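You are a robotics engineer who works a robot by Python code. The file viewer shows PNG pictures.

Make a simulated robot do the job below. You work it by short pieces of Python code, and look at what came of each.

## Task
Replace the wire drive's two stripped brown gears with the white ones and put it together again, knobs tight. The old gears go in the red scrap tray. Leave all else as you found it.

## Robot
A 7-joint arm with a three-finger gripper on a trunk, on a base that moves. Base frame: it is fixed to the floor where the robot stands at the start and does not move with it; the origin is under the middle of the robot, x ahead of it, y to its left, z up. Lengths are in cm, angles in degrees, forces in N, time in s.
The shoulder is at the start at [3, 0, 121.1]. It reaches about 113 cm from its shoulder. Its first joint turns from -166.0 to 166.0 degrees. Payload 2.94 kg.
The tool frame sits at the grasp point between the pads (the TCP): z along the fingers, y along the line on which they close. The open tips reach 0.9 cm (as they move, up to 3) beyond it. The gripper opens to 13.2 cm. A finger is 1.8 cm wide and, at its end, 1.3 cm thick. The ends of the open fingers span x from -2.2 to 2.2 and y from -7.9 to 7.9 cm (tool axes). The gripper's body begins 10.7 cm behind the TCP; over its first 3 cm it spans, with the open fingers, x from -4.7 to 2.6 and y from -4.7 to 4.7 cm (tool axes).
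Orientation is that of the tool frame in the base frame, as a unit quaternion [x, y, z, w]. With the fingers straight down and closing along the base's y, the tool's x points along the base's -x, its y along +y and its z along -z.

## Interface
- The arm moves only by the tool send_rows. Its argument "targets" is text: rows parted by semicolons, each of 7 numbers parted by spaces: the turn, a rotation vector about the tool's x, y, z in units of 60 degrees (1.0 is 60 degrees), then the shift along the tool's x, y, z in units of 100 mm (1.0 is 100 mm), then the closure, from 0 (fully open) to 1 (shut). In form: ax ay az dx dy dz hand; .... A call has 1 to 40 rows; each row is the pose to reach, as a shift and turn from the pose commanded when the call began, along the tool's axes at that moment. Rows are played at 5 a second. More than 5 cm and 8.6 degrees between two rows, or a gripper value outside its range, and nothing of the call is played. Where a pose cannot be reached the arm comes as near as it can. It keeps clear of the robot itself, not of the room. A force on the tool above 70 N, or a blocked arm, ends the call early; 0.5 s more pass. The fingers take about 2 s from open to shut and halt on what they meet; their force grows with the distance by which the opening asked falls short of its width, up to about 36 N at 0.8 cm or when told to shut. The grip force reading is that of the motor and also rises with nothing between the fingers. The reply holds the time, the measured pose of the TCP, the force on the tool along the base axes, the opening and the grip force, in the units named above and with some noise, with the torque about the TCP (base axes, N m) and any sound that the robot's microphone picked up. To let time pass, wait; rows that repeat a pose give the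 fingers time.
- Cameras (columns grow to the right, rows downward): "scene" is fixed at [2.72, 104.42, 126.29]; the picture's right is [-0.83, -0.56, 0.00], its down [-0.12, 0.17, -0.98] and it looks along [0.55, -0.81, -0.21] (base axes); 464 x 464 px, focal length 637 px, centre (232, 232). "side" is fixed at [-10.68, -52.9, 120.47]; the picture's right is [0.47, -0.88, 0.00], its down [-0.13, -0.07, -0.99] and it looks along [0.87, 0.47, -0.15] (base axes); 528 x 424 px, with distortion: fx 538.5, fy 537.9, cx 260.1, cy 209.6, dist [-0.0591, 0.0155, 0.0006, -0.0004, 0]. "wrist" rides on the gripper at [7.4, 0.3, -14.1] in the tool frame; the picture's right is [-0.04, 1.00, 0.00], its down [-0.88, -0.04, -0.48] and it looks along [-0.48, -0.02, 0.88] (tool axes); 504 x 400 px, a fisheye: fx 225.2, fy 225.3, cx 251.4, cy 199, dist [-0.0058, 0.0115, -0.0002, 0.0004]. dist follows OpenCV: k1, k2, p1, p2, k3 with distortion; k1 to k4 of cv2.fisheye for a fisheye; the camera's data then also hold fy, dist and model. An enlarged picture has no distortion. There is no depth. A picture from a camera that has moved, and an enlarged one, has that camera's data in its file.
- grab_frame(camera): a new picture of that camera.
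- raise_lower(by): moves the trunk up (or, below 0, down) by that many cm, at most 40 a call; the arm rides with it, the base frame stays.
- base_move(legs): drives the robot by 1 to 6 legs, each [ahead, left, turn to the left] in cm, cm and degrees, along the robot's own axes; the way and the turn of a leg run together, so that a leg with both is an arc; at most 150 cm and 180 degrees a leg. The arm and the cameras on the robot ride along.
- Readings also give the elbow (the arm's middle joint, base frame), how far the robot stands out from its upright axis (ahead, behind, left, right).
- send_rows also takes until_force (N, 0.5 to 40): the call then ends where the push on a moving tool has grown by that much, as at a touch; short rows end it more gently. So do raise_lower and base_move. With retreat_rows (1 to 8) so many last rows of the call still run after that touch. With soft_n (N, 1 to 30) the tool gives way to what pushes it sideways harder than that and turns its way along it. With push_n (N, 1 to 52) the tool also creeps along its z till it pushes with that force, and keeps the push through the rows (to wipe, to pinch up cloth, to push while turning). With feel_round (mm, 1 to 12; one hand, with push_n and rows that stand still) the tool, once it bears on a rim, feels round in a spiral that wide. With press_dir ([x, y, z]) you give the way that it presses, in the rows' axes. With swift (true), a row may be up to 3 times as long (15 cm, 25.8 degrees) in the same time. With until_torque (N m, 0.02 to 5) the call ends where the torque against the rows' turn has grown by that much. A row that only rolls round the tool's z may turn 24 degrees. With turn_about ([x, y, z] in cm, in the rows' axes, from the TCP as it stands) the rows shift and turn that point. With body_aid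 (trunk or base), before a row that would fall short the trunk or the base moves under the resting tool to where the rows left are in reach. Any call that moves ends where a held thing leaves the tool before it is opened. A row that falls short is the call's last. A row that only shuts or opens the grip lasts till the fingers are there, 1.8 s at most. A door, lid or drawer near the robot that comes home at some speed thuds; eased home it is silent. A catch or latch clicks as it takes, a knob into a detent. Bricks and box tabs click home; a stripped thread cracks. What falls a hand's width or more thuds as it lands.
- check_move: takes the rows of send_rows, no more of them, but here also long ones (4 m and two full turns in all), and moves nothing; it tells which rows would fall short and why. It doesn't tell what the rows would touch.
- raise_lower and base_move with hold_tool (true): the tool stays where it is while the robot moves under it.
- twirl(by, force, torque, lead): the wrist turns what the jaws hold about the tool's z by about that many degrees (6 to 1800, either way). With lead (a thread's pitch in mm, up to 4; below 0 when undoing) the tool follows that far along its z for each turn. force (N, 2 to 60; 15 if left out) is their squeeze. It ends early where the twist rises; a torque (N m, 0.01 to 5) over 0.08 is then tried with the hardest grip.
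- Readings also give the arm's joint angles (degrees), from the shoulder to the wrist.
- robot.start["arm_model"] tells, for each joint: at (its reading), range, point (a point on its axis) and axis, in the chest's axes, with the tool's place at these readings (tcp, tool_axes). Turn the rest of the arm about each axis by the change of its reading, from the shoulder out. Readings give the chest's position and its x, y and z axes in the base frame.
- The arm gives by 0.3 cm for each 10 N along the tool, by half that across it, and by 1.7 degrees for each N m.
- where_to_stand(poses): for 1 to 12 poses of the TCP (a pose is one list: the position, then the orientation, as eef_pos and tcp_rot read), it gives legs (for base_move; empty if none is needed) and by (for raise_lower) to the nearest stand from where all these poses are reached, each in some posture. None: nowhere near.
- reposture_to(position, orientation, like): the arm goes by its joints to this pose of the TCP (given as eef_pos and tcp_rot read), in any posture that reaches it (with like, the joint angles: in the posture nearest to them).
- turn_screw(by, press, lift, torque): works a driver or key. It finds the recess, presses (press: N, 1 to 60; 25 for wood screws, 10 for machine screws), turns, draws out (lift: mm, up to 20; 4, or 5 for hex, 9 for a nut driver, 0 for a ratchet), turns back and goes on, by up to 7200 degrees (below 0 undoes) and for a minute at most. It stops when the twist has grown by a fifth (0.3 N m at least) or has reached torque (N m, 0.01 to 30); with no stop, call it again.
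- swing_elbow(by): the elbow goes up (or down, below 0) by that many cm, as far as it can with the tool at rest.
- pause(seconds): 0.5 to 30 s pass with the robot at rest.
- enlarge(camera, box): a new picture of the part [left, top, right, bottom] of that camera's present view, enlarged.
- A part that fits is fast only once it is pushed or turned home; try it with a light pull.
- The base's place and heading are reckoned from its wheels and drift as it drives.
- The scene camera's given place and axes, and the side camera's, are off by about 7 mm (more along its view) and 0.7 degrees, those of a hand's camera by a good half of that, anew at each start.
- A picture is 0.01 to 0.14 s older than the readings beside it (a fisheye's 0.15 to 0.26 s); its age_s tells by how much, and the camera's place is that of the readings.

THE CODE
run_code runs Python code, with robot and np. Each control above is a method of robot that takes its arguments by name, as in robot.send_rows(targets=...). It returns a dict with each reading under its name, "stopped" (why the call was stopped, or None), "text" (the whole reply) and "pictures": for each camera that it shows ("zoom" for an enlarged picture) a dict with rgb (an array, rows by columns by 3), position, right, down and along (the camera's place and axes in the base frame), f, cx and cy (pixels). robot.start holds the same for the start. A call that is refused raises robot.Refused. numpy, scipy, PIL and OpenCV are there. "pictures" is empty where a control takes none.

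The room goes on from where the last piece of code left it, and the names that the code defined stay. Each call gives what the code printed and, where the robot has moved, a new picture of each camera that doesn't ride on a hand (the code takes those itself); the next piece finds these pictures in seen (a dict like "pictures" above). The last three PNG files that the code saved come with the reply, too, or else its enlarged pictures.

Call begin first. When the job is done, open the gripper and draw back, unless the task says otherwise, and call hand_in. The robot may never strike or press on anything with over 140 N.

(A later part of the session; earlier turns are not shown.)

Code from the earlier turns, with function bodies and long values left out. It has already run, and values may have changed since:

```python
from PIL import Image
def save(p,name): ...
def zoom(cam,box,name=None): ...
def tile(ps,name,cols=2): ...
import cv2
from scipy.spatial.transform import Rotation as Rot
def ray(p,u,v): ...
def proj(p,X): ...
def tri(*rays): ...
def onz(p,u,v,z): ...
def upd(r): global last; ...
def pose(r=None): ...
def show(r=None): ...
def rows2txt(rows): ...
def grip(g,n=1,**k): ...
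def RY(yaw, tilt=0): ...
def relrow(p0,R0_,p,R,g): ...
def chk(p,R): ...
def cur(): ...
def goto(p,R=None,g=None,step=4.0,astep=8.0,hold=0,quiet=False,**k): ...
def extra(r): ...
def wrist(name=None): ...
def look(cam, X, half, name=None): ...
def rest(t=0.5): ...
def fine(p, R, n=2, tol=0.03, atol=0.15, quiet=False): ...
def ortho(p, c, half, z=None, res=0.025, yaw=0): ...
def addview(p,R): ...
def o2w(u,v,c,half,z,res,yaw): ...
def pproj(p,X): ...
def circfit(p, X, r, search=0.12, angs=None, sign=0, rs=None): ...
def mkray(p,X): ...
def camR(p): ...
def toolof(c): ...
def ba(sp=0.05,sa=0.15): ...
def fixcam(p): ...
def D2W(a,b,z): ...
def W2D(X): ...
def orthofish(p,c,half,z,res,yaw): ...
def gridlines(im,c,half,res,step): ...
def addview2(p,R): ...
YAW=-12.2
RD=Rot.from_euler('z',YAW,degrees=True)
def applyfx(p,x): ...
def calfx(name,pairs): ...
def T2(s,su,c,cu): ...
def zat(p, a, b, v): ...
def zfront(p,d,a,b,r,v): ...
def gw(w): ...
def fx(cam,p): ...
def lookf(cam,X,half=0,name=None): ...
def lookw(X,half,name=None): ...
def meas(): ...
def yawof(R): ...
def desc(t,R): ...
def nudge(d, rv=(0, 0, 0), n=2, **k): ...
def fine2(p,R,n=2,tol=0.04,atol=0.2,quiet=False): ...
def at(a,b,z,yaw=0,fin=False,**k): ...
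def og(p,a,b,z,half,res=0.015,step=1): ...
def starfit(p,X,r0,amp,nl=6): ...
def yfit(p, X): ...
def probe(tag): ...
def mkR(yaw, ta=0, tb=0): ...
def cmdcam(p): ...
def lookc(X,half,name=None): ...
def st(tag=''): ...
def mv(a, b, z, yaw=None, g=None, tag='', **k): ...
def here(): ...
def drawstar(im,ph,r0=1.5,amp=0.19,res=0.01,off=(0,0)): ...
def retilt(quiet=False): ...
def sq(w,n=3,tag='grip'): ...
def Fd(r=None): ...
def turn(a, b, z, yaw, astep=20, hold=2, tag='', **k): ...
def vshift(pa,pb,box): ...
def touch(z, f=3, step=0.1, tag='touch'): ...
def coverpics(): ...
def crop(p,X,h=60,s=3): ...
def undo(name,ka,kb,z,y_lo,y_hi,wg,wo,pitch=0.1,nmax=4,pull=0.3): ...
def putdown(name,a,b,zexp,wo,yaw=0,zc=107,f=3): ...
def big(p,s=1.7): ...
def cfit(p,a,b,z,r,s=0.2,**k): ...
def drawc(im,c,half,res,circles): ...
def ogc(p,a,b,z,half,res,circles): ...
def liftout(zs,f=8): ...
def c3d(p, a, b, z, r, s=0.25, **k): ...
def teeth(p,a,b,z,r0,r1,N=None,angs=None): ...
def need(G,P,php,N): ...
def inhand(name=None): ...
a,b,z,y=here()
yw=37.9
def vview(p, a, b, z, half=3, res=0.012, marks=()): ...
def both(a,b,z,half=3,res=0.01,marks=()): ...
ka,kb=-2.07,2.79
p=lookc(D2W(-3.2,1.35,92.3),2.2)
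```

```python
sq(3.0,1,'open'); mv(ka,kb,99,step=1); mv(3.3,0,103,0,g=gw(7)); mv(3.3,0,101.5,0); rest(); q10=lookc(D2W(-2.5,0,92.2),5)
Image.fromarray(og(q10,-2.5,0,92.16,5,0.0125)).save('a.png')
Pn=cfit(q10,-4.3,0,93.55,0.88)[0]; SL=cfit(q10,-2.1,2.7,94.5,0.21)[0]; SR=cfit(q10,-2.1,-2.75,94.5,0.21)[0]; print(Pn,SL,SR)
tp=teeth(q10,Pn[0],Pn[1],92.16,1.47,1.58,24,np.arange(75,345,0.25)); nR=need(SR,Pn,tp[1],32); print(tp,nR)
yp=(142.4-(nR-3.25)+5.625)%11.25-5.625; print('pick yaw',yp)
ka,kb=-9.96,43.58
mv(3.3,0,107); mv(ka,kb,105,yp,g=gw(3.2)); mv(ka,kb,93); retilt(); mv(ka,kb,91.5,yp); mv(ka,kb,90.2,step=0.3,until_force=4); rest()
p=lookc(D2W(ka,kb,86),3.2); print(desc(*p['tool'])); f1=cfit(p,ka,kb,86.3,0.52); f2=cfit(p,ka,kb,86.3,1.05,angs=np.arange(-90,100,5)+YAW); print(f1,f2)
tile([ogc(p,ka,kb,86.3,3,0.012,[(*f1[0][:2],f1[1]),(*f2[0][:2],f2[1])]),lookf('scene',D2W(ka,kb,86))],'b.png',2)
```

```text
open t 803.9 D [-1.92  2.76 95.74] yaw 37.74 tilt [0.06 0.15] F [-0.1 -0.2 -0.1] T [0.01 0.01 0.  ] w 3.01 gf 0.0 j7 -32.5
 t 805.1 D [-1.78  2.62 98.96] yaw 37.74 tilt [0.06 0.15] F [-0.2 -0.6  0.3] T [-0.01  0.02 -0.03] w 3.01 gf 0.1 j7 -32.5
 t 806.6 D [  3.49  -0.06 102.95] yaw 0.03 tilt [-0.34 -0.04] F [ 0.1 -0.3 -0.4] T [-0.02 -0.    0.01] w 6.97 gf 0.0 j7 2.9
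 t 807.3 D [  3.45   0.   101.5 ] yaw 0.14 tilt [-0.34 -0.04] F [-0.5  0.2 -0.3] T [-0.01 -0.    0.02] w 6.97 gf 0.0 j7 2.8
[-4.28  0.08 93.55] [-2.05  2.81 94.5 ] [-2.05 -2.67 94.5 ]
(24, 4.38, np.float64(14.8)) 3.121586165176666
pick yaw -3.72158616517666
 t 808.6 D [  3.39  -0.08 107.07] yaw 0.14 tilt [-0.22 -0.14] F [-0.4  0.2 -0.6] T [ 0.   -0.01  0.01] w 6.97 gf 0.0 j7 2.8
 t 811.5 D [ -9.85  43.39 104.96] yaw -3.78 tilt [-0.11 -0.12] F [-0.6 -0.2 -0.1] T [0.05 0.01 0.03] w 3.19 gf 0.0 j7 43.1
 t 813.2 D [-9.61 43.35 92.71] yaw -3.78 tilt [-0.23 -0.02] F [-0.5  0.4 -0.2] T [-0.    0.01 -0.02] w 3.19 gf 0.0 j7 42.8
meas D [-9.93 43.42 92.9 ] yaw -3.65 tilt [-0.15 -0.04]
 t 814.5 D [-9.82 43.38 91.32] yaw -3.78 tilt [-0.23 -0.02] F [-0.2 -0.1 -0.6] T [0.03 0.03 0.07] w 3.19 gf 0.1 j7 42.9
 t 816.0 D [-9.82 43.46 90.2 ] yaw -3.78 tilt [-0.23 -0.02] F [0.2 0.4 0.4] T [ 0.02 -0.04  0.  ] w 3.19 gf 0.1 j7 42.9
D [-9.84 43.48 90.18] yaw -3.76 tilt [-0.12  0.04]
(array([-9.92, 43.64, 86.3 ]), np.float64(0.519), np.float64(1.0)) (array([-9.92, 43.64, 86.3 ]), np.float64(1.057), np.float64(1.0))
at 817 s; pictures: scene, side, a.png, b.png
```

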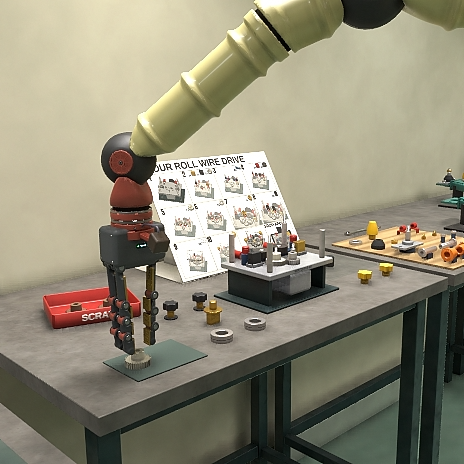

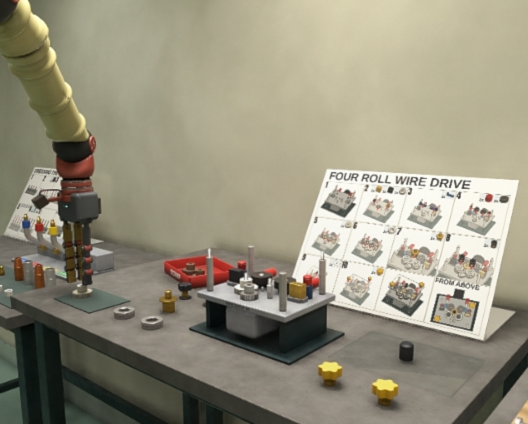

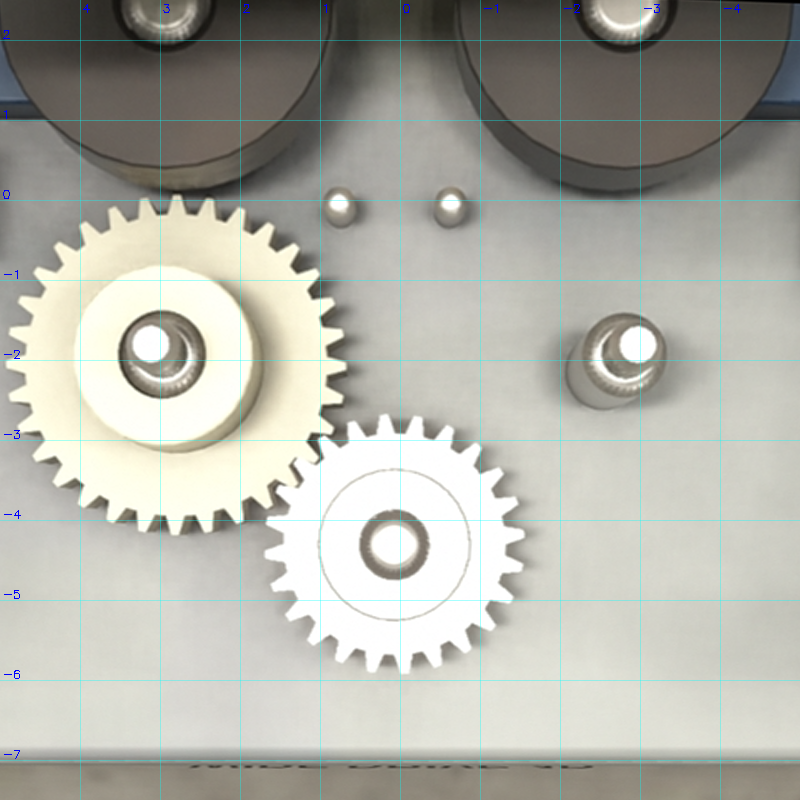

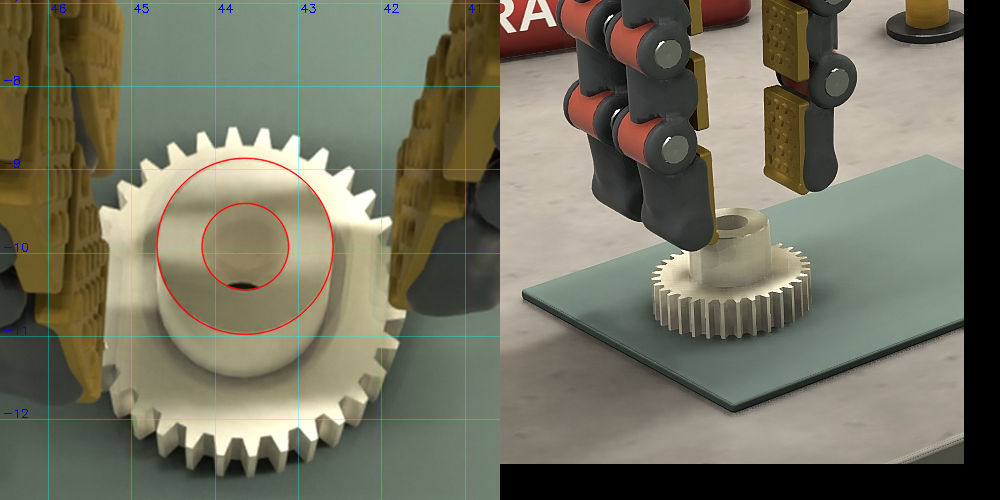

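```python
ka,kb=-9.93,43.6
r=mv(ka,kb,88.5,step=0.2,until_force=4); assert not r['stopped']
sq(1.45)
liftout((88.8,91)); p1,f,t1=inhand(); a,b,z,y=here(); rel=t1[1]-y
yw=142.4+(3.5-rel-142.4+5.625)%11.25-5.625; print('yaw',yw)
mv(a,b,104,step=3); mv(-5,20,105,70)
ka,kb=-2.07,-2.62
mv(ka,kb,104,yw); mv(ka,kb,101.5); retilt(); mv(ka,kb,100.3,yw); mv(ka,kb,99.4,step=0.3,until_force=3); rest(); print(desc(*meas()))
tile(both(-2.1,-2.74,94.5,3,0.008,(0.3,2.125)),'a.png'); inhand()
```

```text
t 818.8 D [-9.84 43.51 88.48] yaw -3.78 tilt [-0.23 -0.02] F [-1.4  0.3  0.2] T [-0.03 -0.03  0.02] w 3.19 gf 0.2 j7 42.9
grip t 820.9 D [-9.81 43.43 88.42] yaw -3.67 tilt [-0.11 -0.12] F [-0.3 -0.3 -0.1] T [ 0.01  0.01 -0.03] w 2.08 gf 21.9 j7 42.9
 t 821.9 D [-9.86 43.51 88.61] yaw -3.67 tilt [-0.22 -0.13] F [-0.1 -0.1 -0.3] T [ 0.01 -0.02  0.03] w 2.08 gf 20.8 j7 43.0
 t 824.7 D [-9.74 43.52 90.84] yaw -3.67 tilt [-0.22 -0.13] F [ 0.2  0.5 -0.5] T [-0.02  0.02  0.01] w 2.08 gf 20.9 j7 43.0
bore (array([-9.85, 43.64, 88.7 ]), np.float64(0.528), np.float64(1.0)) hub (array([-9.88, 43.66, 88.7 ]), np.float64(1.086), np.float64(1.0)) off in hand [ 0.07  0.05 -2.3 ] phase(far) (32, 3.95, np.float64(11.6)) rel -3.58
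yaw 142.07841383482335
 t 826.2 D [ -9.84  43.51 103.76] yaw -3.67 tilt [0. 0.] F [-0.5 -1.2 -0.7] T [-0.02 -0.02  0.02] w 2.08 gf 21.3 j7 43.0
 t 828.6 D [ -4.94  19.85 104.94] yaw 70.10 tilt [ 0.15 -0.17] F [-0.3 -0.4  0. ] T [ 0.01  0.   -0.02] w 2.08 gf 21.8 j7 -49.2
 t 831.5 D [ -1.89  -2.81 103.87] yaw 142.15 tilt [-0.03 -0.11] F [-0.4 -0.2  0.2] T [ 0.   -0.01 -0.02] w 2.08 gf 20.9 j7 -141.3
 t 832.8 D [ -1.81  -2.83 101.27] yaw 142.15 tilt [-0.03 -0.11] F [ 0.5 -0.5  0.1] T [ 0.01 -0.03  0.  ] w 2.08 gf 21.5 j7 -141.2
meas D [ -1.98  -2.71 101.4 ] yaw 142.15 tilt [0.01 0.01]
 t 833.5 D [ -1.99  -2.68 100.16] yaw 142.15 tilt [ 0.11 -0.03] F [ 0.1 -0.1  0.2] T [ 0.    0.   -0.01] w 2.08 gf 21.2 j7 -141.2
 t 835.1 D [-1.81 -2.6  99.4 ] yaw 142.15 tilt [-0.03 -0.11] F [ 0.2  0.5 -0.1] T [-0.    0.01 -0.04] w 2.08 gf 20.9 j7 -141.2
D [-2.06 -2.69 99.49] yaw 142.20 tilt [-0.01  0.03]
bore (array([-2.16, -2.61, 97.1 ]), np.float64(0.525), np.float64(1.0)) hub (array([-2.14, -2.61, 97.1 ]), np.float64(1.063), np.float64(1.0)) off in hand [ 0.08  0.05 -2.3 ] phase(far) (32, 1.81, np.float64(2.2)) rel -5.27
at 836 s; pictures: scene, side, a.png
```

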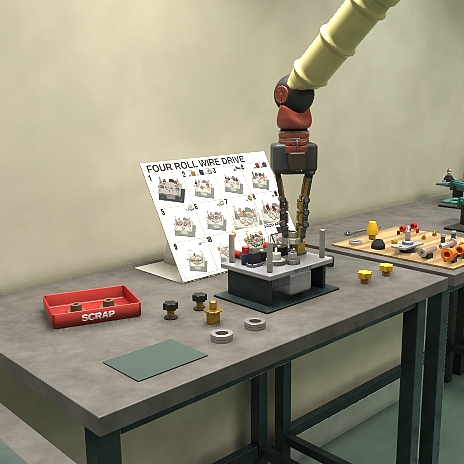

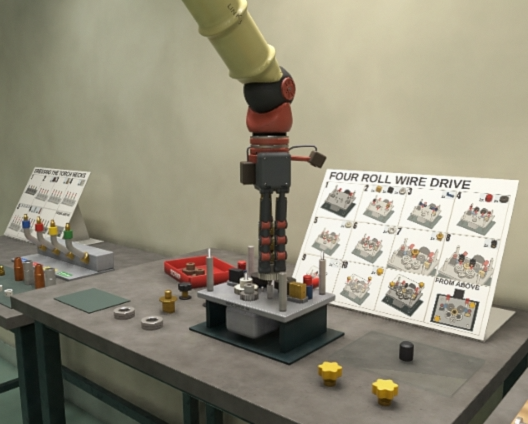

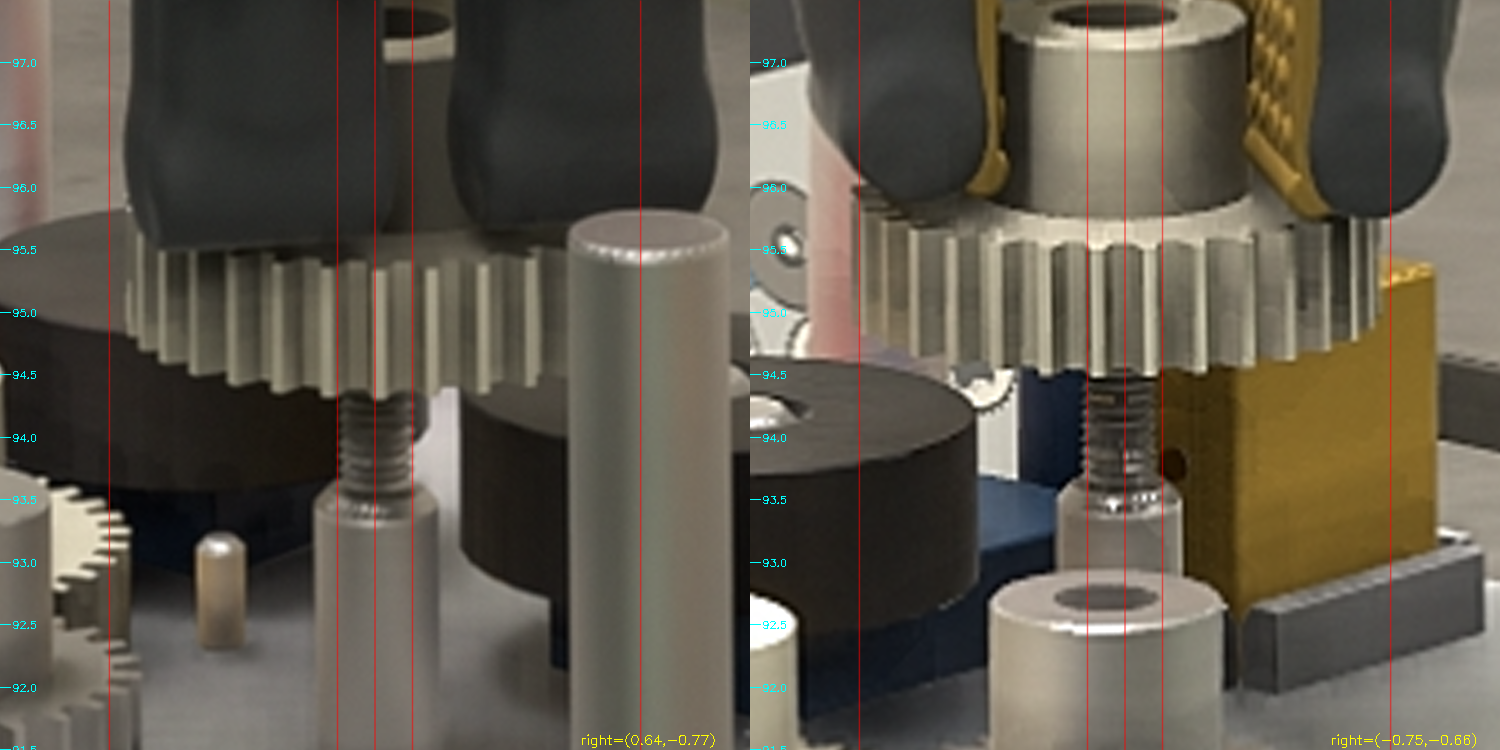

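```python
ka,kb=-2.13,-2.57
for z in (98.5,97.7,96.95):
    r=mv(ka,kb,z,step=0.1,until_force=4,hold=2)
    if r['stopped']: break
tile(both(-2.1,-2.74,93.5,3,0.01,(0.3,2.125)),'a.png')
p=lookc(D2W(-3.2,-1.35,92.3),2.2); Image.fromarray(og(p,-3.2,-1.35,92.3,2.2,0.006)).save('b.png')
```

```text
t 838.2 D [-2.   -2.62 98.36] yaw 142.15 tilt [-0.03 -0.11] F [-0.2 -0.1 -0.4] T [-0.02  0.02  0.01] w 2.08 gf 21.6 j7 -141.2
 t 840.4 D [-1.95 -2.7  97.82] yaw 142.30 tilt [0.14 0.09] F [0.2 0.7 2.6] T [ 0.08 -0.02  0.01] w 2.08 gf 20.7 j7 -141.3
 t 842.6 D [-1.98 -2.65 96.86] yaw 142.25 tilt [-0.14 -0.09] F [-1.   1.4  0.3] T [ 0.06  0.01 -0.01] w 2.08 gf 21.1 j7 -141.3
at 843 s; pictures: scene, side, a.png, b.png
```

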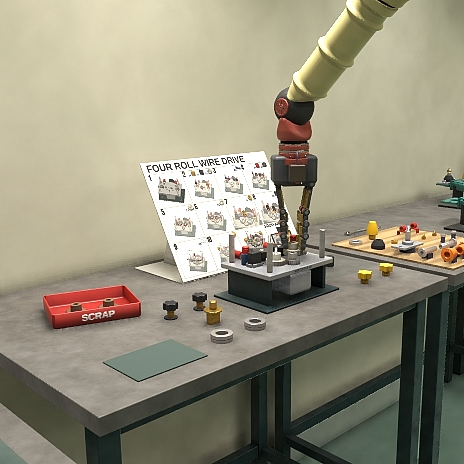

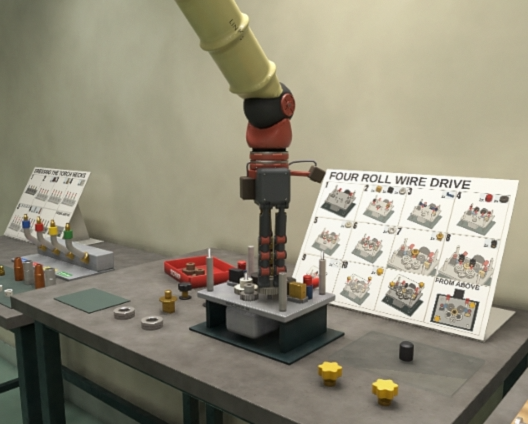

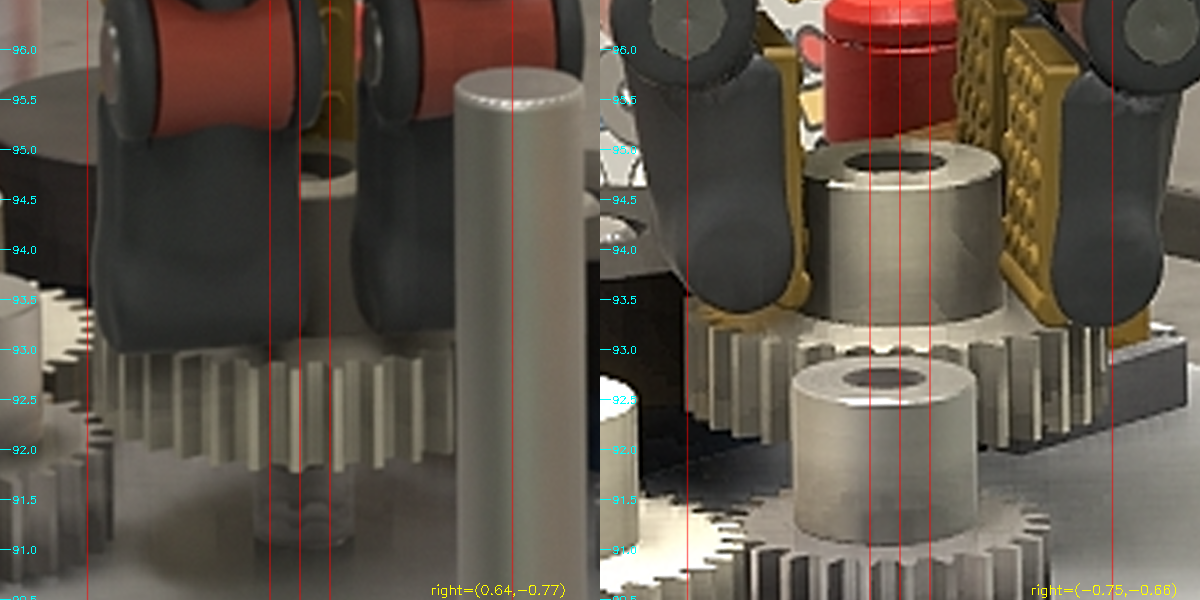

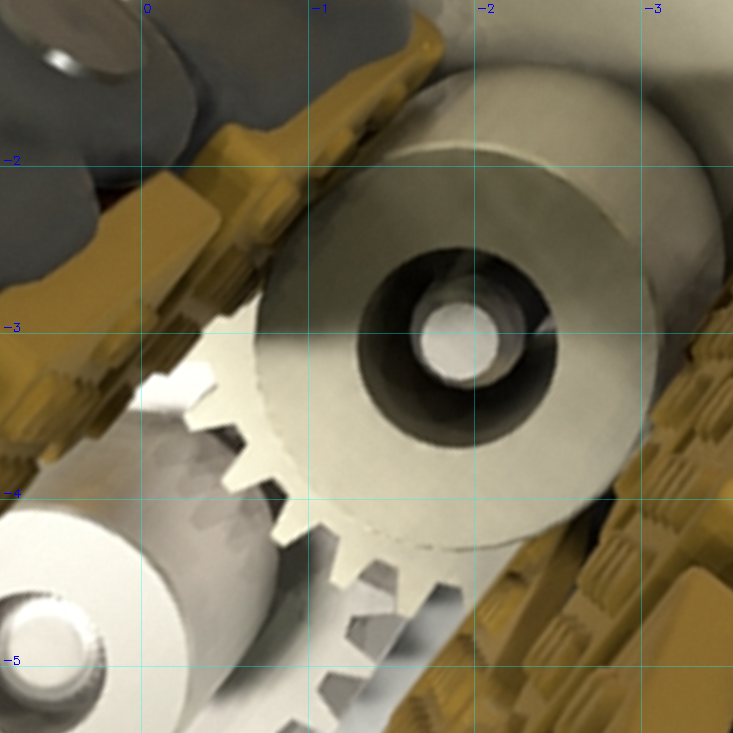

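```python
ka,kb=-2.15,-2.54
mv(ka,kb,96.95,hold=3)
hit=touch(95.3,f=3.5)
print(here())
tile(both(-2.1,-2.74,93,3,0.01,(0.3,2.125)),'a.png')
```

```text
t 843.5 D [-1.99 -2.64 96.89] yaw 142.25 tilt [-0.03 -0.11] F [-0.1  0.4 -0.2] T [-0.02  0.01 -0.03] w 2.08 gf 21.4 j7 -141.2
   >> stopped in row 16: the force on the tool changed by as much as was asked; the commanded pose now lies on the row's line, as far along as the tool got
touch t 847.9 D [-2.03 -2.64 95.6 ] yaw 142.40 tilt [0. 0.] F [ 0.9  0.1 -0.4] T [ 0.01 -0.05  0.02] w 2.08 gf 20.5 j7 -141.2
(np.float64(-2.1499999999999986), np.float64(-2.5400000000000005), np.float64(95.59301225524696), np.float64(142.07841383482332))
at 848 s; pictures: scene, side, a.png
```

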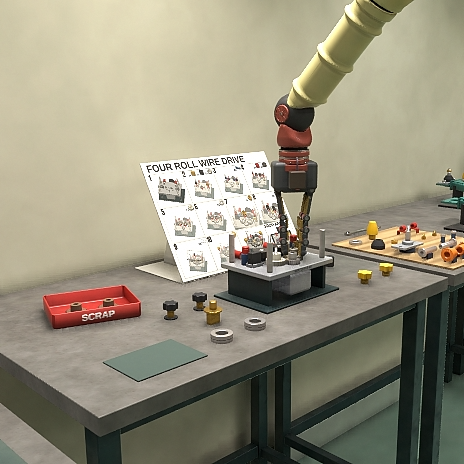

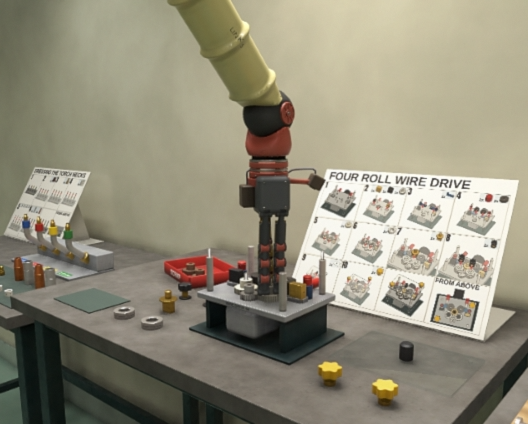

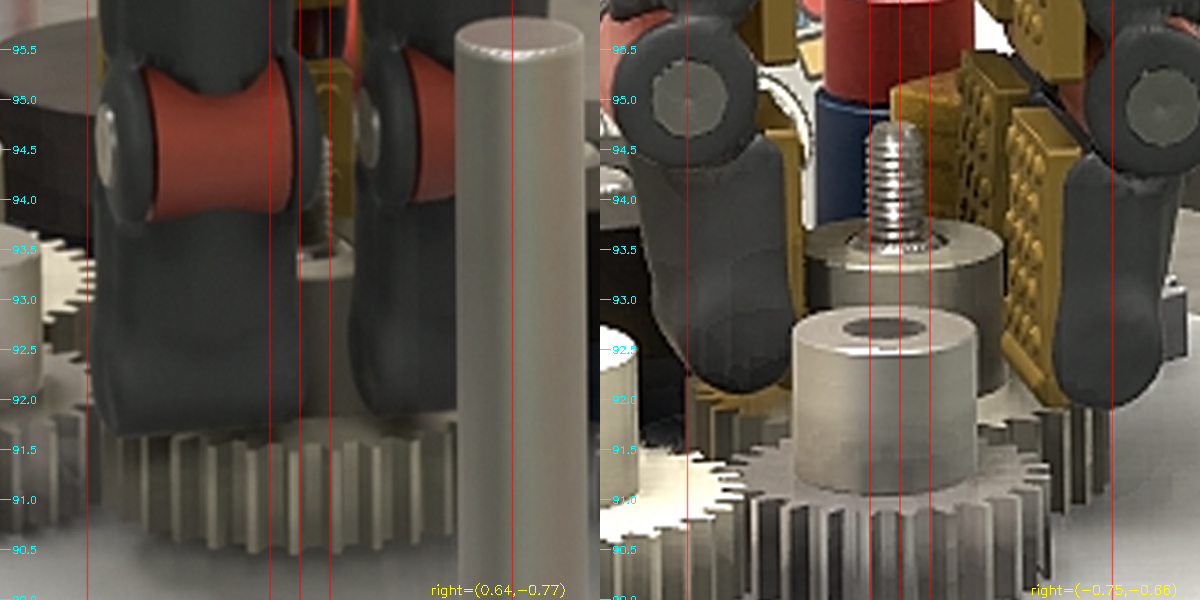

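```python
sq(3.0,1,'open'); mv(ka,kb,99.5,step=1); mv(ka,kb,103); turn(ka,kb,103,0); mv(3.3,0,103,0,g=gw(7)); mv(3.3,0,101.5,0); rest(); q11=lookc(D2W(-2.5,0,92.2),5.5)
Image.fromarray(og(q11,-2.5,0,92.16,5.2,0.0125)).save('a.png')
s1=lookf('side',D2W(0,0,94)); s2=lookf('scene',D2W(0,0,94)); tile([big(s1,1.5),big(s2,1.5)],'b.png')
def hover(a,b,z,yaw,w,zc=106):
    a0,b0,z0,y0=here()
    if z0<zc-0.01: mv(a0,b0,zc,g=None)
    mv(a,b,zc,yaw,g=gw(w)); mv(a,b,z+2.8); retilt(True); mv(a,b,z+1.2,yaw); mv(a,b,z,step=0.3,until_force=4); rest()
ka,kb=-11,18
hover(ka,kb,88.7,0,4.9)
p=lookc(D2W(ka,kb,84.8),3.2); print(desc(*p['tool'])); X,sh=c3d(p,ka,kb,84.85,2.005); print(X,sh)
save(p,'c.png')
```

```text
open t 849.5 D [-1.97 -2.73 95.56] yaw 142.40 tilt [-0.14 -0.09] F [0.  0.1 0. ] T [-0.02  0.01  0.01] w 2.96 gf 0.0 j7 -141.2
 t 850.8 D [-2.03 -2.61 99.57] yaw 142.40 tilt [0. 0.] F [0.2 1.  0.1] T [-0.    0.02 -0.03] w 2.96 gf 0.0 j7 -141.1
 t 851.5 D [ -2.02  -2.7  102.87] yaw 142.40 tilt [-0.14 -0.09] F [1.5 0.1 0.2] T [ 0.01 -0.01  0.01] w 2.96 gf 0.0 j7 -141.2
 t 853.6 D [ -2.15  -2.7  102.96] yaw 0.03 tilt [-0.24  0.09] F [ 0. -0. -0.] T [-0.02 -0.   -0.02] w 2.96 gf 0.0 j7 0.8
 t 855.1 D [  3.43  -0.11 102.96] yaw 0.03 tilt [ 0.01 -0.11] F [-0.4 -1.3 -0.3] T [ 0.01 -0.02  0.  ] w 6.96 gf 0.0 j7 2.9
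 t 855.8 D [  3.49  -0.07 101.67] yaw 0.03 tilt [-0.1  -0.13] F [-0.6  0.3  0.5] T [-0.01 -0.01 -0.04] w 6.96 gf 0.0 j7 3.0
 t 857.1 D [  3.48  -0.06 105.95] yaw 0.03 tilt [ 0.01 -0.11] F [ 0.5 -0.4 -0.1] T [-0.    0.02 -0.01] w 6.96 gf 0.0 j7 2.9
 t 858.8 D [-10.85  17.92 105.75] yaw 0.03 tilt [-0.09 -0.24] F [0.  0.3 0. ] T [ 0.03 -0.03  0.01] w 4.9 gf 0.2 j7 21.1
 t 860.9 D [-10.75  17.86  91.34] yaw 0.03 tilt [-0.1  -0.13] F [-0.7 -0.1 -0.4] T [-0.03  0.03  0.  ] w 4.9 gf 0.1 j7 20.9
 t 861.7 D [-10.9   17.88  89.88] yaw -0.09 tilt [0.1  0.13] F [0.4 0.4 0.5] T [0.   0.   0.01] w 4.9 gf 0.1 j7 20.6
 t 863.5 D [-10.93  17.89  88.6 ] yaw -0.09 tilt [0.1  0.13] F [-0.6  0.5  0.2] T [-0.    0.01  0.01] w 4.9 gf 0.1 j7 20.7
D [-11.05  17.82  88.66] yaw -0.05 tilt [0.03 0.08]
[-11.02  18.18  84.97] 1.0
at 864 s; pictures: scene, side, a.png, b.png, c.png
```

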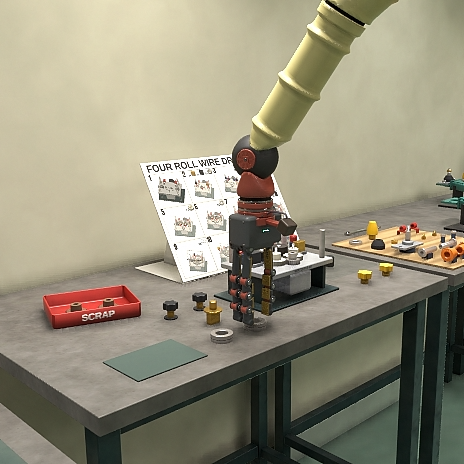

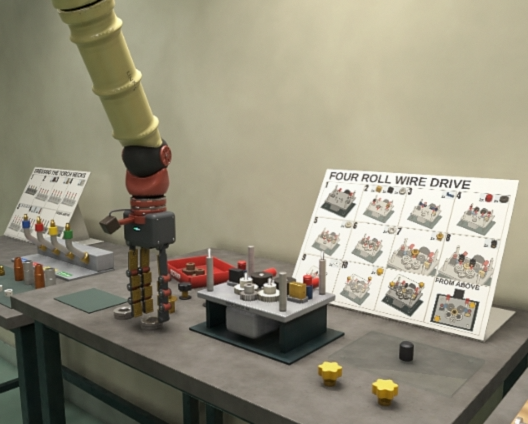

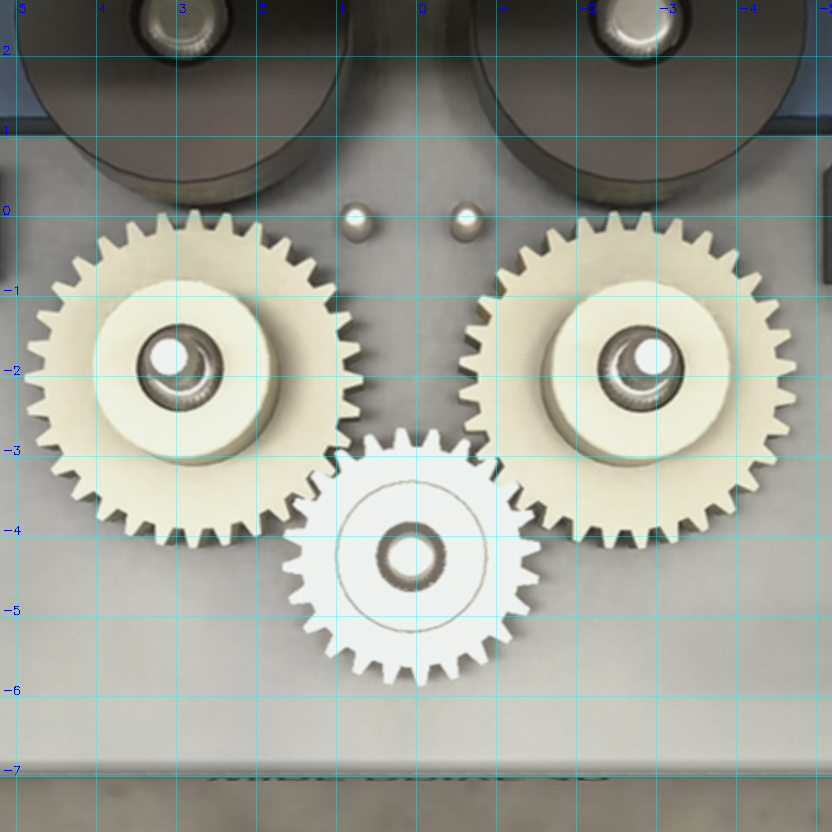

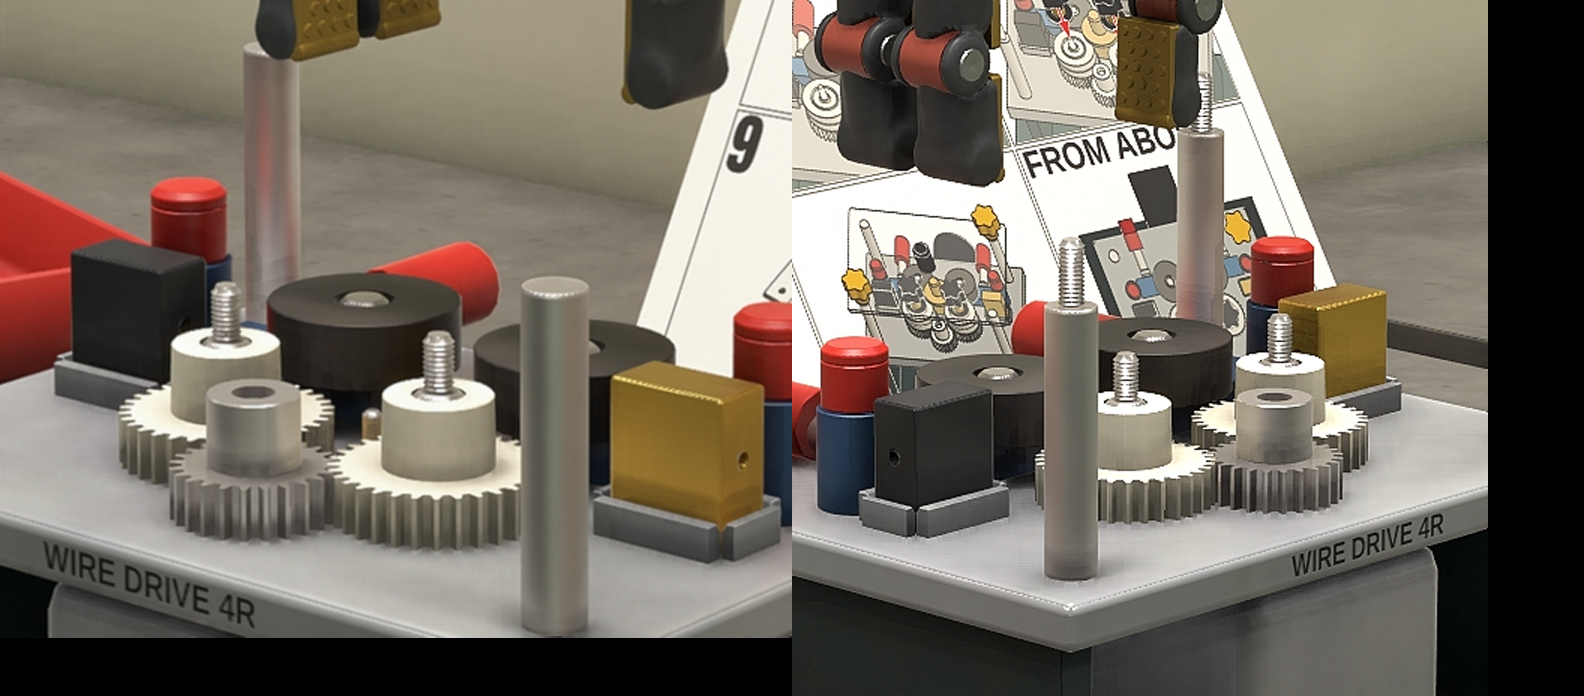

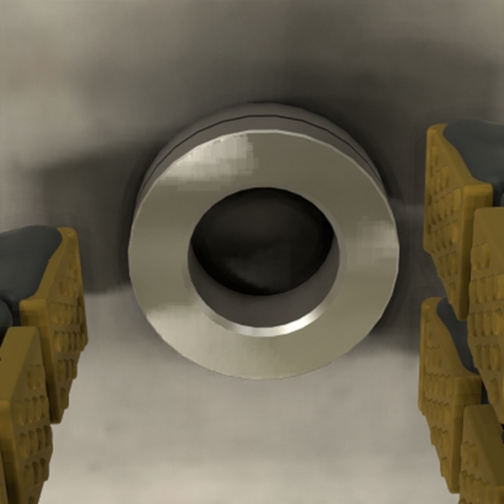

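```python
ka,kb=-11.02,18.14
r=mv(ka,kb,87.3,step=0.2,until_force=4); assert not r['stopped']
sq(3.4)
def ringhand():
    a,b,z,y=here(); p=lookc(D2W(a,b,z-2.4),3.2); X,sh=c3d(p,a,b,z-2.38,2.005); print('ring in hand',Rot.from_euler('z',-y,degrees=True).apply(X-[a,b,z]),sh); return p
ringhand(); liftout((87.6,89)); ringhand()
mv(ka,kb,105,step=3); mv(-5,8,106,70)
ka,kb=-2.15,-2.57; yw=142.4
mv(ka,kb,104,yw); mv(ka,kb,101); retilt(); mv(ka,kb,99.5,yw); mv(ka,kb,98.3,step=0.3,until_force=3); rest(); print(desc(*meas()))
tile(both(-2.1,-2.74,94.2,3,0.008,(1.05,2.0)),'a.png'); save(ringhand(),'b.png')
```

```text
t 866.0 D [-10.83  18.11  87.22] yaw -0.09 tilt [-0.01  0.11] F [-0.2  0.3 -0.3] T [ 0.   -0.02  0.02] w 4.9 gf 0.1 j7 20.8
grip t 868.0 D [-10.85  18.11  87.26] yaw -0.09 tilt [-0.11 -0.01] F [-0.   0.4 -0. ] T [-0.01 -0.02 -0.01] w 3.95 gf 20.8 j7 21.0
ring in hand [-0.    0.03 -2.36] 1.0
 t 869.0 D [-10.79  18.08  87.59] yaw -0.09 tilt [-0.11 -0.01] F [-0.2 -0.  -0.8] T [ 0.01 -0.01 -0.02] w 3.95 gf 20.6 j7 21.0
 t 871.0 D [-10.98  18.17  88.94] yaw -0.09 tilt [-0.11 -0.01] F [ 0.1  0.1 -0.7] T [ 0.02 -0.01 -0.03] w 3.95 gf 20.9 j7 21.1
ring in hand [-0.    0.04 -2.35] 1.0
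 t 872.7 D [-10.96  17.82 105.01] yaw -0.09 tilt [-0.1  -0.13] F [ 0.  -0.2 -0.8] T [ 0.01  0.05 -0.01] w 3.95 gf 20.6 j7 20.9
 t 874.9 D [ -4.91   7.76 105.96] yaw 70.20 tilt [0.26 0.23] F [ 0.8  0.2 -0.6] T [-0.03  0.03 -0.01] w 3.95 gf 20.8 j7 -60.0
 t 877.9 D [ -2.04  -2.73 103.75] yaw 142.40 tilt [-0.04  0.36] F [ 0.5  0.7 -0.8] T [0.01 0.   0.03] w 3.95 gf 20.7 j7 -142.0
 t 878.7 D [ -1.94  -2.7  100.98] yaw 142.40 tilt [0.21 0.42] F [ 0.6  0.4 -0.8] T [-0.02 -0.    0.03] w 3.95 gf 20.7 j7 -142.0
meas D [ -2.16  -2.77 100.98] yaw 142.34 tilt [0.15 0.38]
 t 879.4 D [-2.15 -2.79 99.39] yaw 142.40 tilt [-0.08 -0.34] F [ 0.8 -0.1 -1.7] T [-0.01 -0.01 -0.03] w 3.95 gf 20.6 j7 -141.1
 t 880.7 D [-2.05 -2.8  98.2 ] yaw 142.40 tilt [-0.1  -0.45] F [-1.3  0.2 -0.7] T [ 0.03 -0.    0.  ] w 3.95 gf 20.4 j7 -141.1
D [-2.1  -2.78 98.25] yaw 142.39 tilt [-0.07 -0.31]
ring in hand [ 0.08  0.03 -2.47] 1.0
at 881 s; pictures: scene, side, a.png, b.png
```

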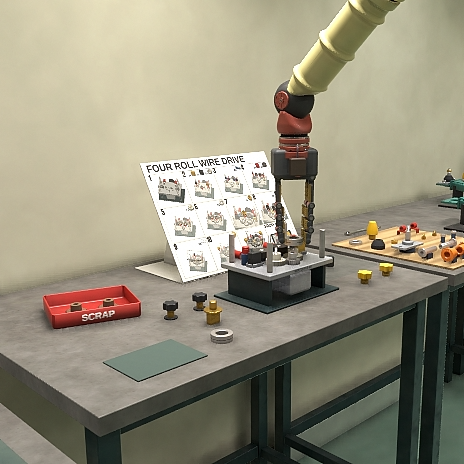

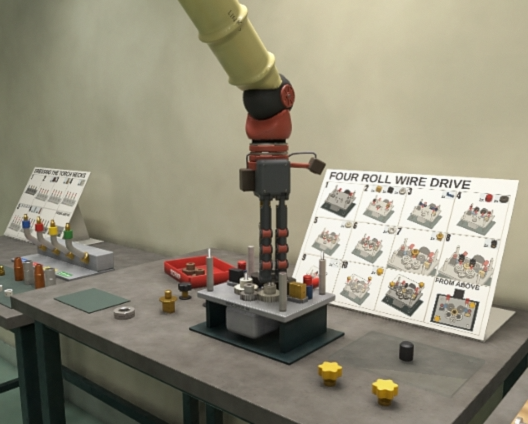

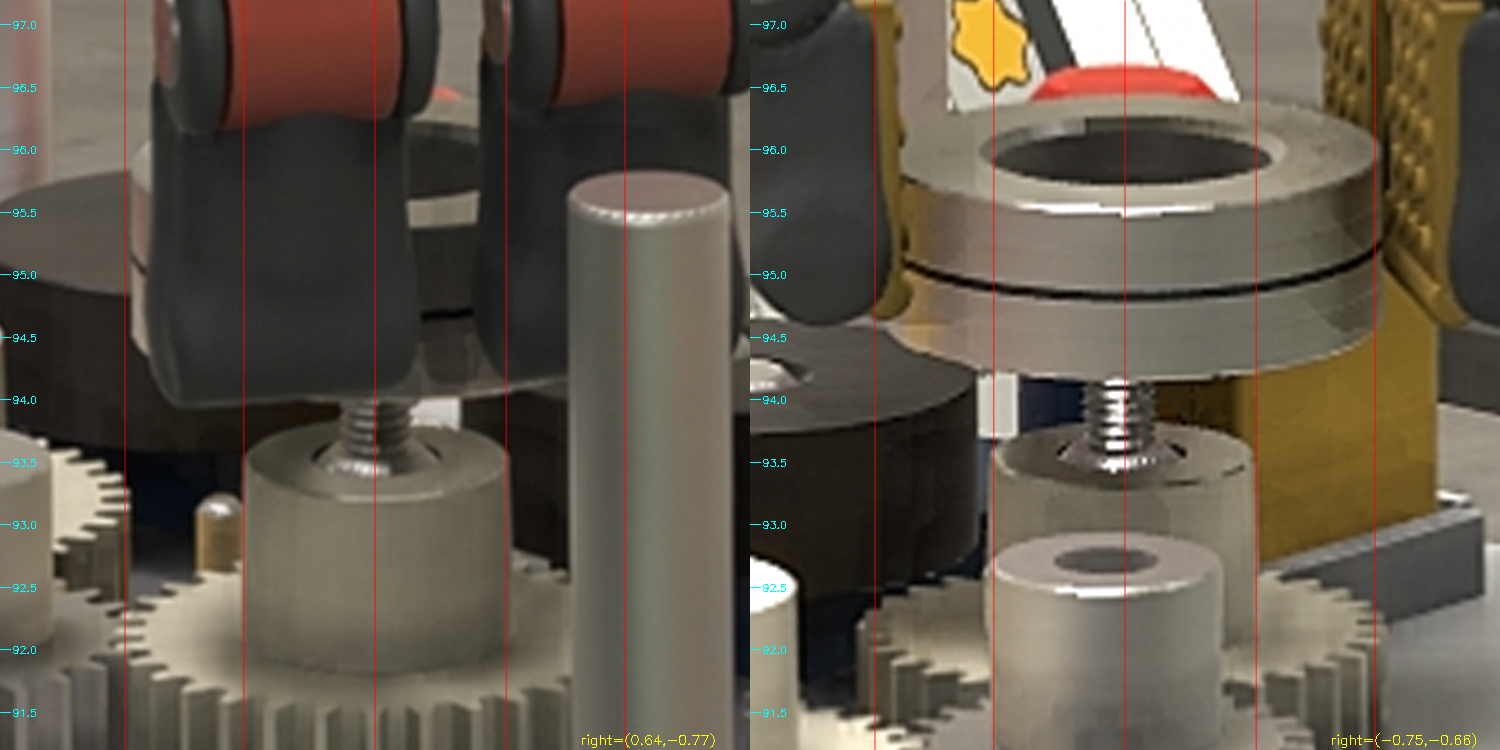

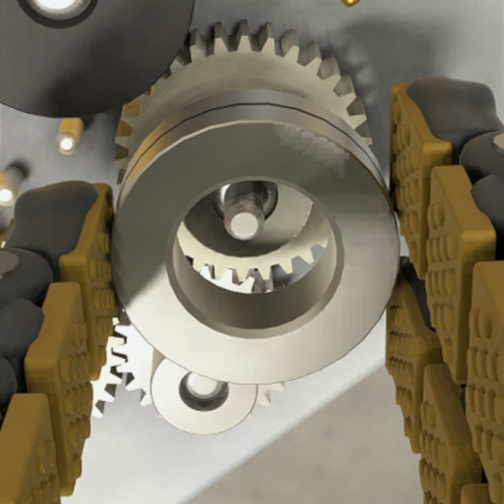

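```python
ka,kb=-2.095,-2.49
mv(ka,kb,97.55,step=0.15,until_force=3); rest()
i1=both(-2.1,-2.74,94,3,0.012,(1.05,2.0))
hit=touch(95.3,f=4); print(here())
tile(i1+both(-2.1,-2.74,93,3,0.012,(1.05,2.0)),'a.png')
```

```text
t 882.8 D [-1.96 -2.76 97.54] yaw 142.40 tilt [-0.1  -0.45] F [-0.2  0.4 -0.5] T [ 0.02 -0.03  0.05] w 3.95 gf 20.3 j7 -141.0
   >> stopped in row 20: the force on the tool changed by as much as was asked; the commanded pose now lies on the row's line, as far along as the tool got
touch t 888.5 D [-1.85 -2.69 95.78] yaw 142.40 tilt [-0.08 -0.34] F [ 0.2 -0.  -0.4] T [0.02 0.02 0.  ] w 3.95 gf 21.3 j7 -141.0
(np.float64(-2.0950000000000037), np.float64(-2.490000000000002), np.float64(95.77207979255158), np.float64(142.39999999999998))
at 888 s; pictures: scene, side, a.png
```

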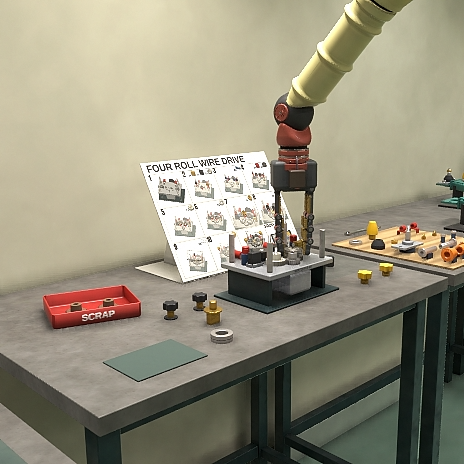

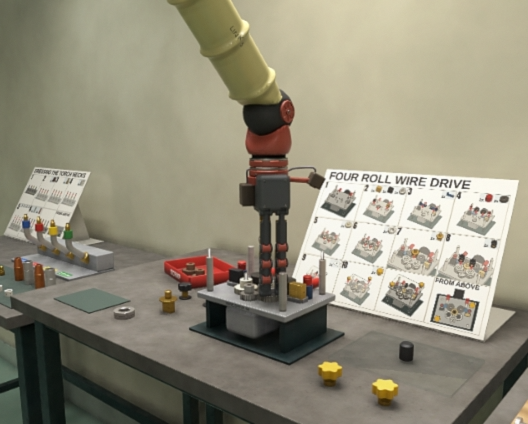

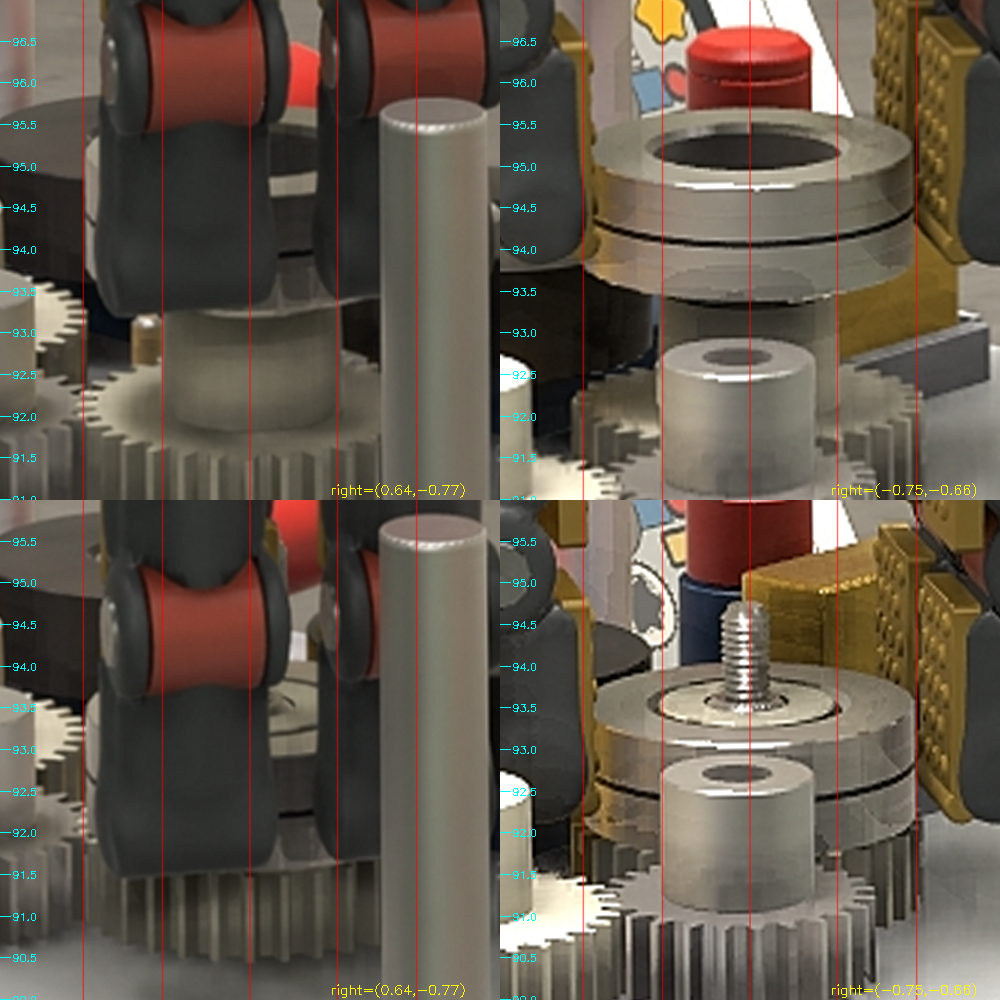

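```python
sq(4.6,1,'open'); r=mv(ka,kb,98,step=0.5,until_force=4); assert not r['stopped']
mv(ka,kb,106); turn(ka,kb,106,0)
ka,kb=-11,26.5
hover(ka,kb,88.7,0,4.9)
p=lookc(D2W(ka,kb,84.8),3.2); X,sh=c3d(p,ka,kb,84.9,2.005); print(desc(*p['tool']),X,sh); assert sh>0.8 and np.hypot(X[0]-ka,X[1]-kb)<0.4
ka,kb=X[0],X[1]-0.03
r=mv(ka,kb,87.3,step=0.2,until_force=4); assert not r['stopped']
sq(3.4); liftout((87.6,89)); ringhand()
mv(ka,kb,105,step=3)
ka,kb=-2.04,2.82; yw=37.6
mv(ka,kb,105,yw); mv(ka,kb,101); retilt(); mv(ka,kb,99.5,yw); mv(ka,kb,98.1,step=0.3,until_force=3); rest(); print(desc(*meas()))
tile(both(-2.1,2.72,94.2,3,0.008,(1.05,2.0)),'a.png'); save(ringhand(),'b.png')
```

```text
open t 889.9 D [-1.97 -2.68 95.82] yaw 142.40 tilt [-0.21 -0.42] F [-0.1 -0.1  0.1] T [-0.02  0.06 -0.04] w 4.57 gf 0.1 j7 -141.0
 t 891.4 D [-1.92 -2.56 97.94] yaw 142.40 tilt [-0.21 -0.42] F [ 0.3 -0.   0.6] T [ 0.02  0.01 -0.01] w 4.57 gf 0.0 j7 -141.0
 t 892.2 D [ -2.05  -2.42 106.03] yaw 142.30 tilt [-0.1  -0.45] F [-1.2 -0.7  0.1] T [0.   0.03 0.  ] w 4.57 gf 0.1 j7 -140.9
 t 894.4 D [ -1.93  -2.5  106.02] yaw -0.09 tilt [-0.22 -0.14] F [ 0.3  0.  -0. ] T [ 0.02 -0.03  0.01] w 4.57 gf 0.0 j7 1.2
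 t 897.0 D [-10.96  26.55 105.88] yaw -0.09 tilt [-0.22 -0.14] F [-0.6  1.   1.2] T [-0.01 -0.01 -0.02] w 4.86 gf 0.0 j7 28.3
 t 898.9 D [-10.82  26.41  91.27] yaw -0.09 tilt [-0.22 -0.14] F [ 0.6 -0.8 -0.3] T [-0.03  0.03  0.02] w 4.86 gf 0.1 j7 28.2
 t 899.7 D [-10.91  26.14  89.81] yaw -0.09 tilt [-0.22 -0.14] F [ 0.1  0.6 -0.3] T [-0.02  0.01  0.01] w 4.86 gf 0.0 j7 28.1
 t 901.8 D [-10.81  26.41  88.52] yaw -0.09 tilt [-0.22 -0.14] F [ 1.1 -0.3  1.4] T [ 0.02 -0.04  0.  ] w 4.86 gf 0.0 j7 28.1
D [-10.99  26.51  88.54] yaw 0.00 tilt [-0.12 -0.24] [-11.11  26.71  85.05] 1.0
 t 904.2 D [-11.07  26.54  87.13] yaw -0.09 tilt [-0.09 -0.24] F [ 0.  -0.6  0.1] T [ 0.04 -0.01  0.01] w 4.86 gf 0.0 j7 28.3
grip t 906.2 D [-11.09  26.55  87.17] yaw -0.09 tilt [0.1  0.13] F [-0.1 -0.   0. ] T [0.07 0.02 0.  ] w 3.91 gf 20.8 j7 28.2
 t 907.2 D [-11.02  26.4   87.46] yaw -0.09 tilt [0.11 0.01] F [ 0.2  0.1 -0.4] T [ 0.01  0.02 -0.01] w 3.91 gf 20.3 j7 28.1
 t 909.2 D [-11.02  26.51  88.89] yaw -0.09 tilt [0.11 0.01] F [ 0.1 -0.1 -0.5] T [ 0.01 -0.02  0.01] w 3.91 gf 20.0 j7 28.2
ring in hand [-0.05  0.02 -2.23] 0.99
 t 910.9 D [-11.16  26.43 105.01] yaw -0.09 tilt [0. 0.] F [ 0.1  0.1 -1.1] T [ 0.   -0.02 -0.02] w 3.91 gf 20.2 j7 28.2
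 t 912.8 D [ -2.02   2.46 104.86] yaw 37.85 tilt [ 0.2  -0.16] F [-0.2 -1.3 -1. ] T [-0.02 -0.01 -0.04] w 3.91 gf 20.1 j7 -32.2
 t 914.2 D [ -1.99   2.6  100.96] yaw 37.63 tilt [ 0.2  -0.16] F [ 0.3  0.3 -1.3] T [-0.01 -0.    0.02] w 3.91 gf 20.5 j7 -31.9
meas D [ -2.06   2.76 100.97] yaw 37.56 tilt [ 0.23 -0.14]
 t 915.6 D [-1.97  2.63 99.46] yaw 37.63 tilt [ 0.2  -0.16] F [-0.2 -1.3 -0.5] T [-0.02 -0.02  0.01] w 3.91 gf 20.5 j7 -32.0
 t 917.1 D [-1.93  2.77 98.04] yaw 37.63 tilt [ 0.2  -0.16] F [ 0.5 -0.2 -0.6] T [-0.02  0.01  0.03] w 3.91 gf 20.6 j7 -31.9
D [-2.15  2.79 98.21] yaw 37.62 tilt [ 0.2  -0.09]
ring in hand [ 0.04  0.01 -2.37] 0.99
at 918 s; pictures: scene, side, a.png, b.png
```

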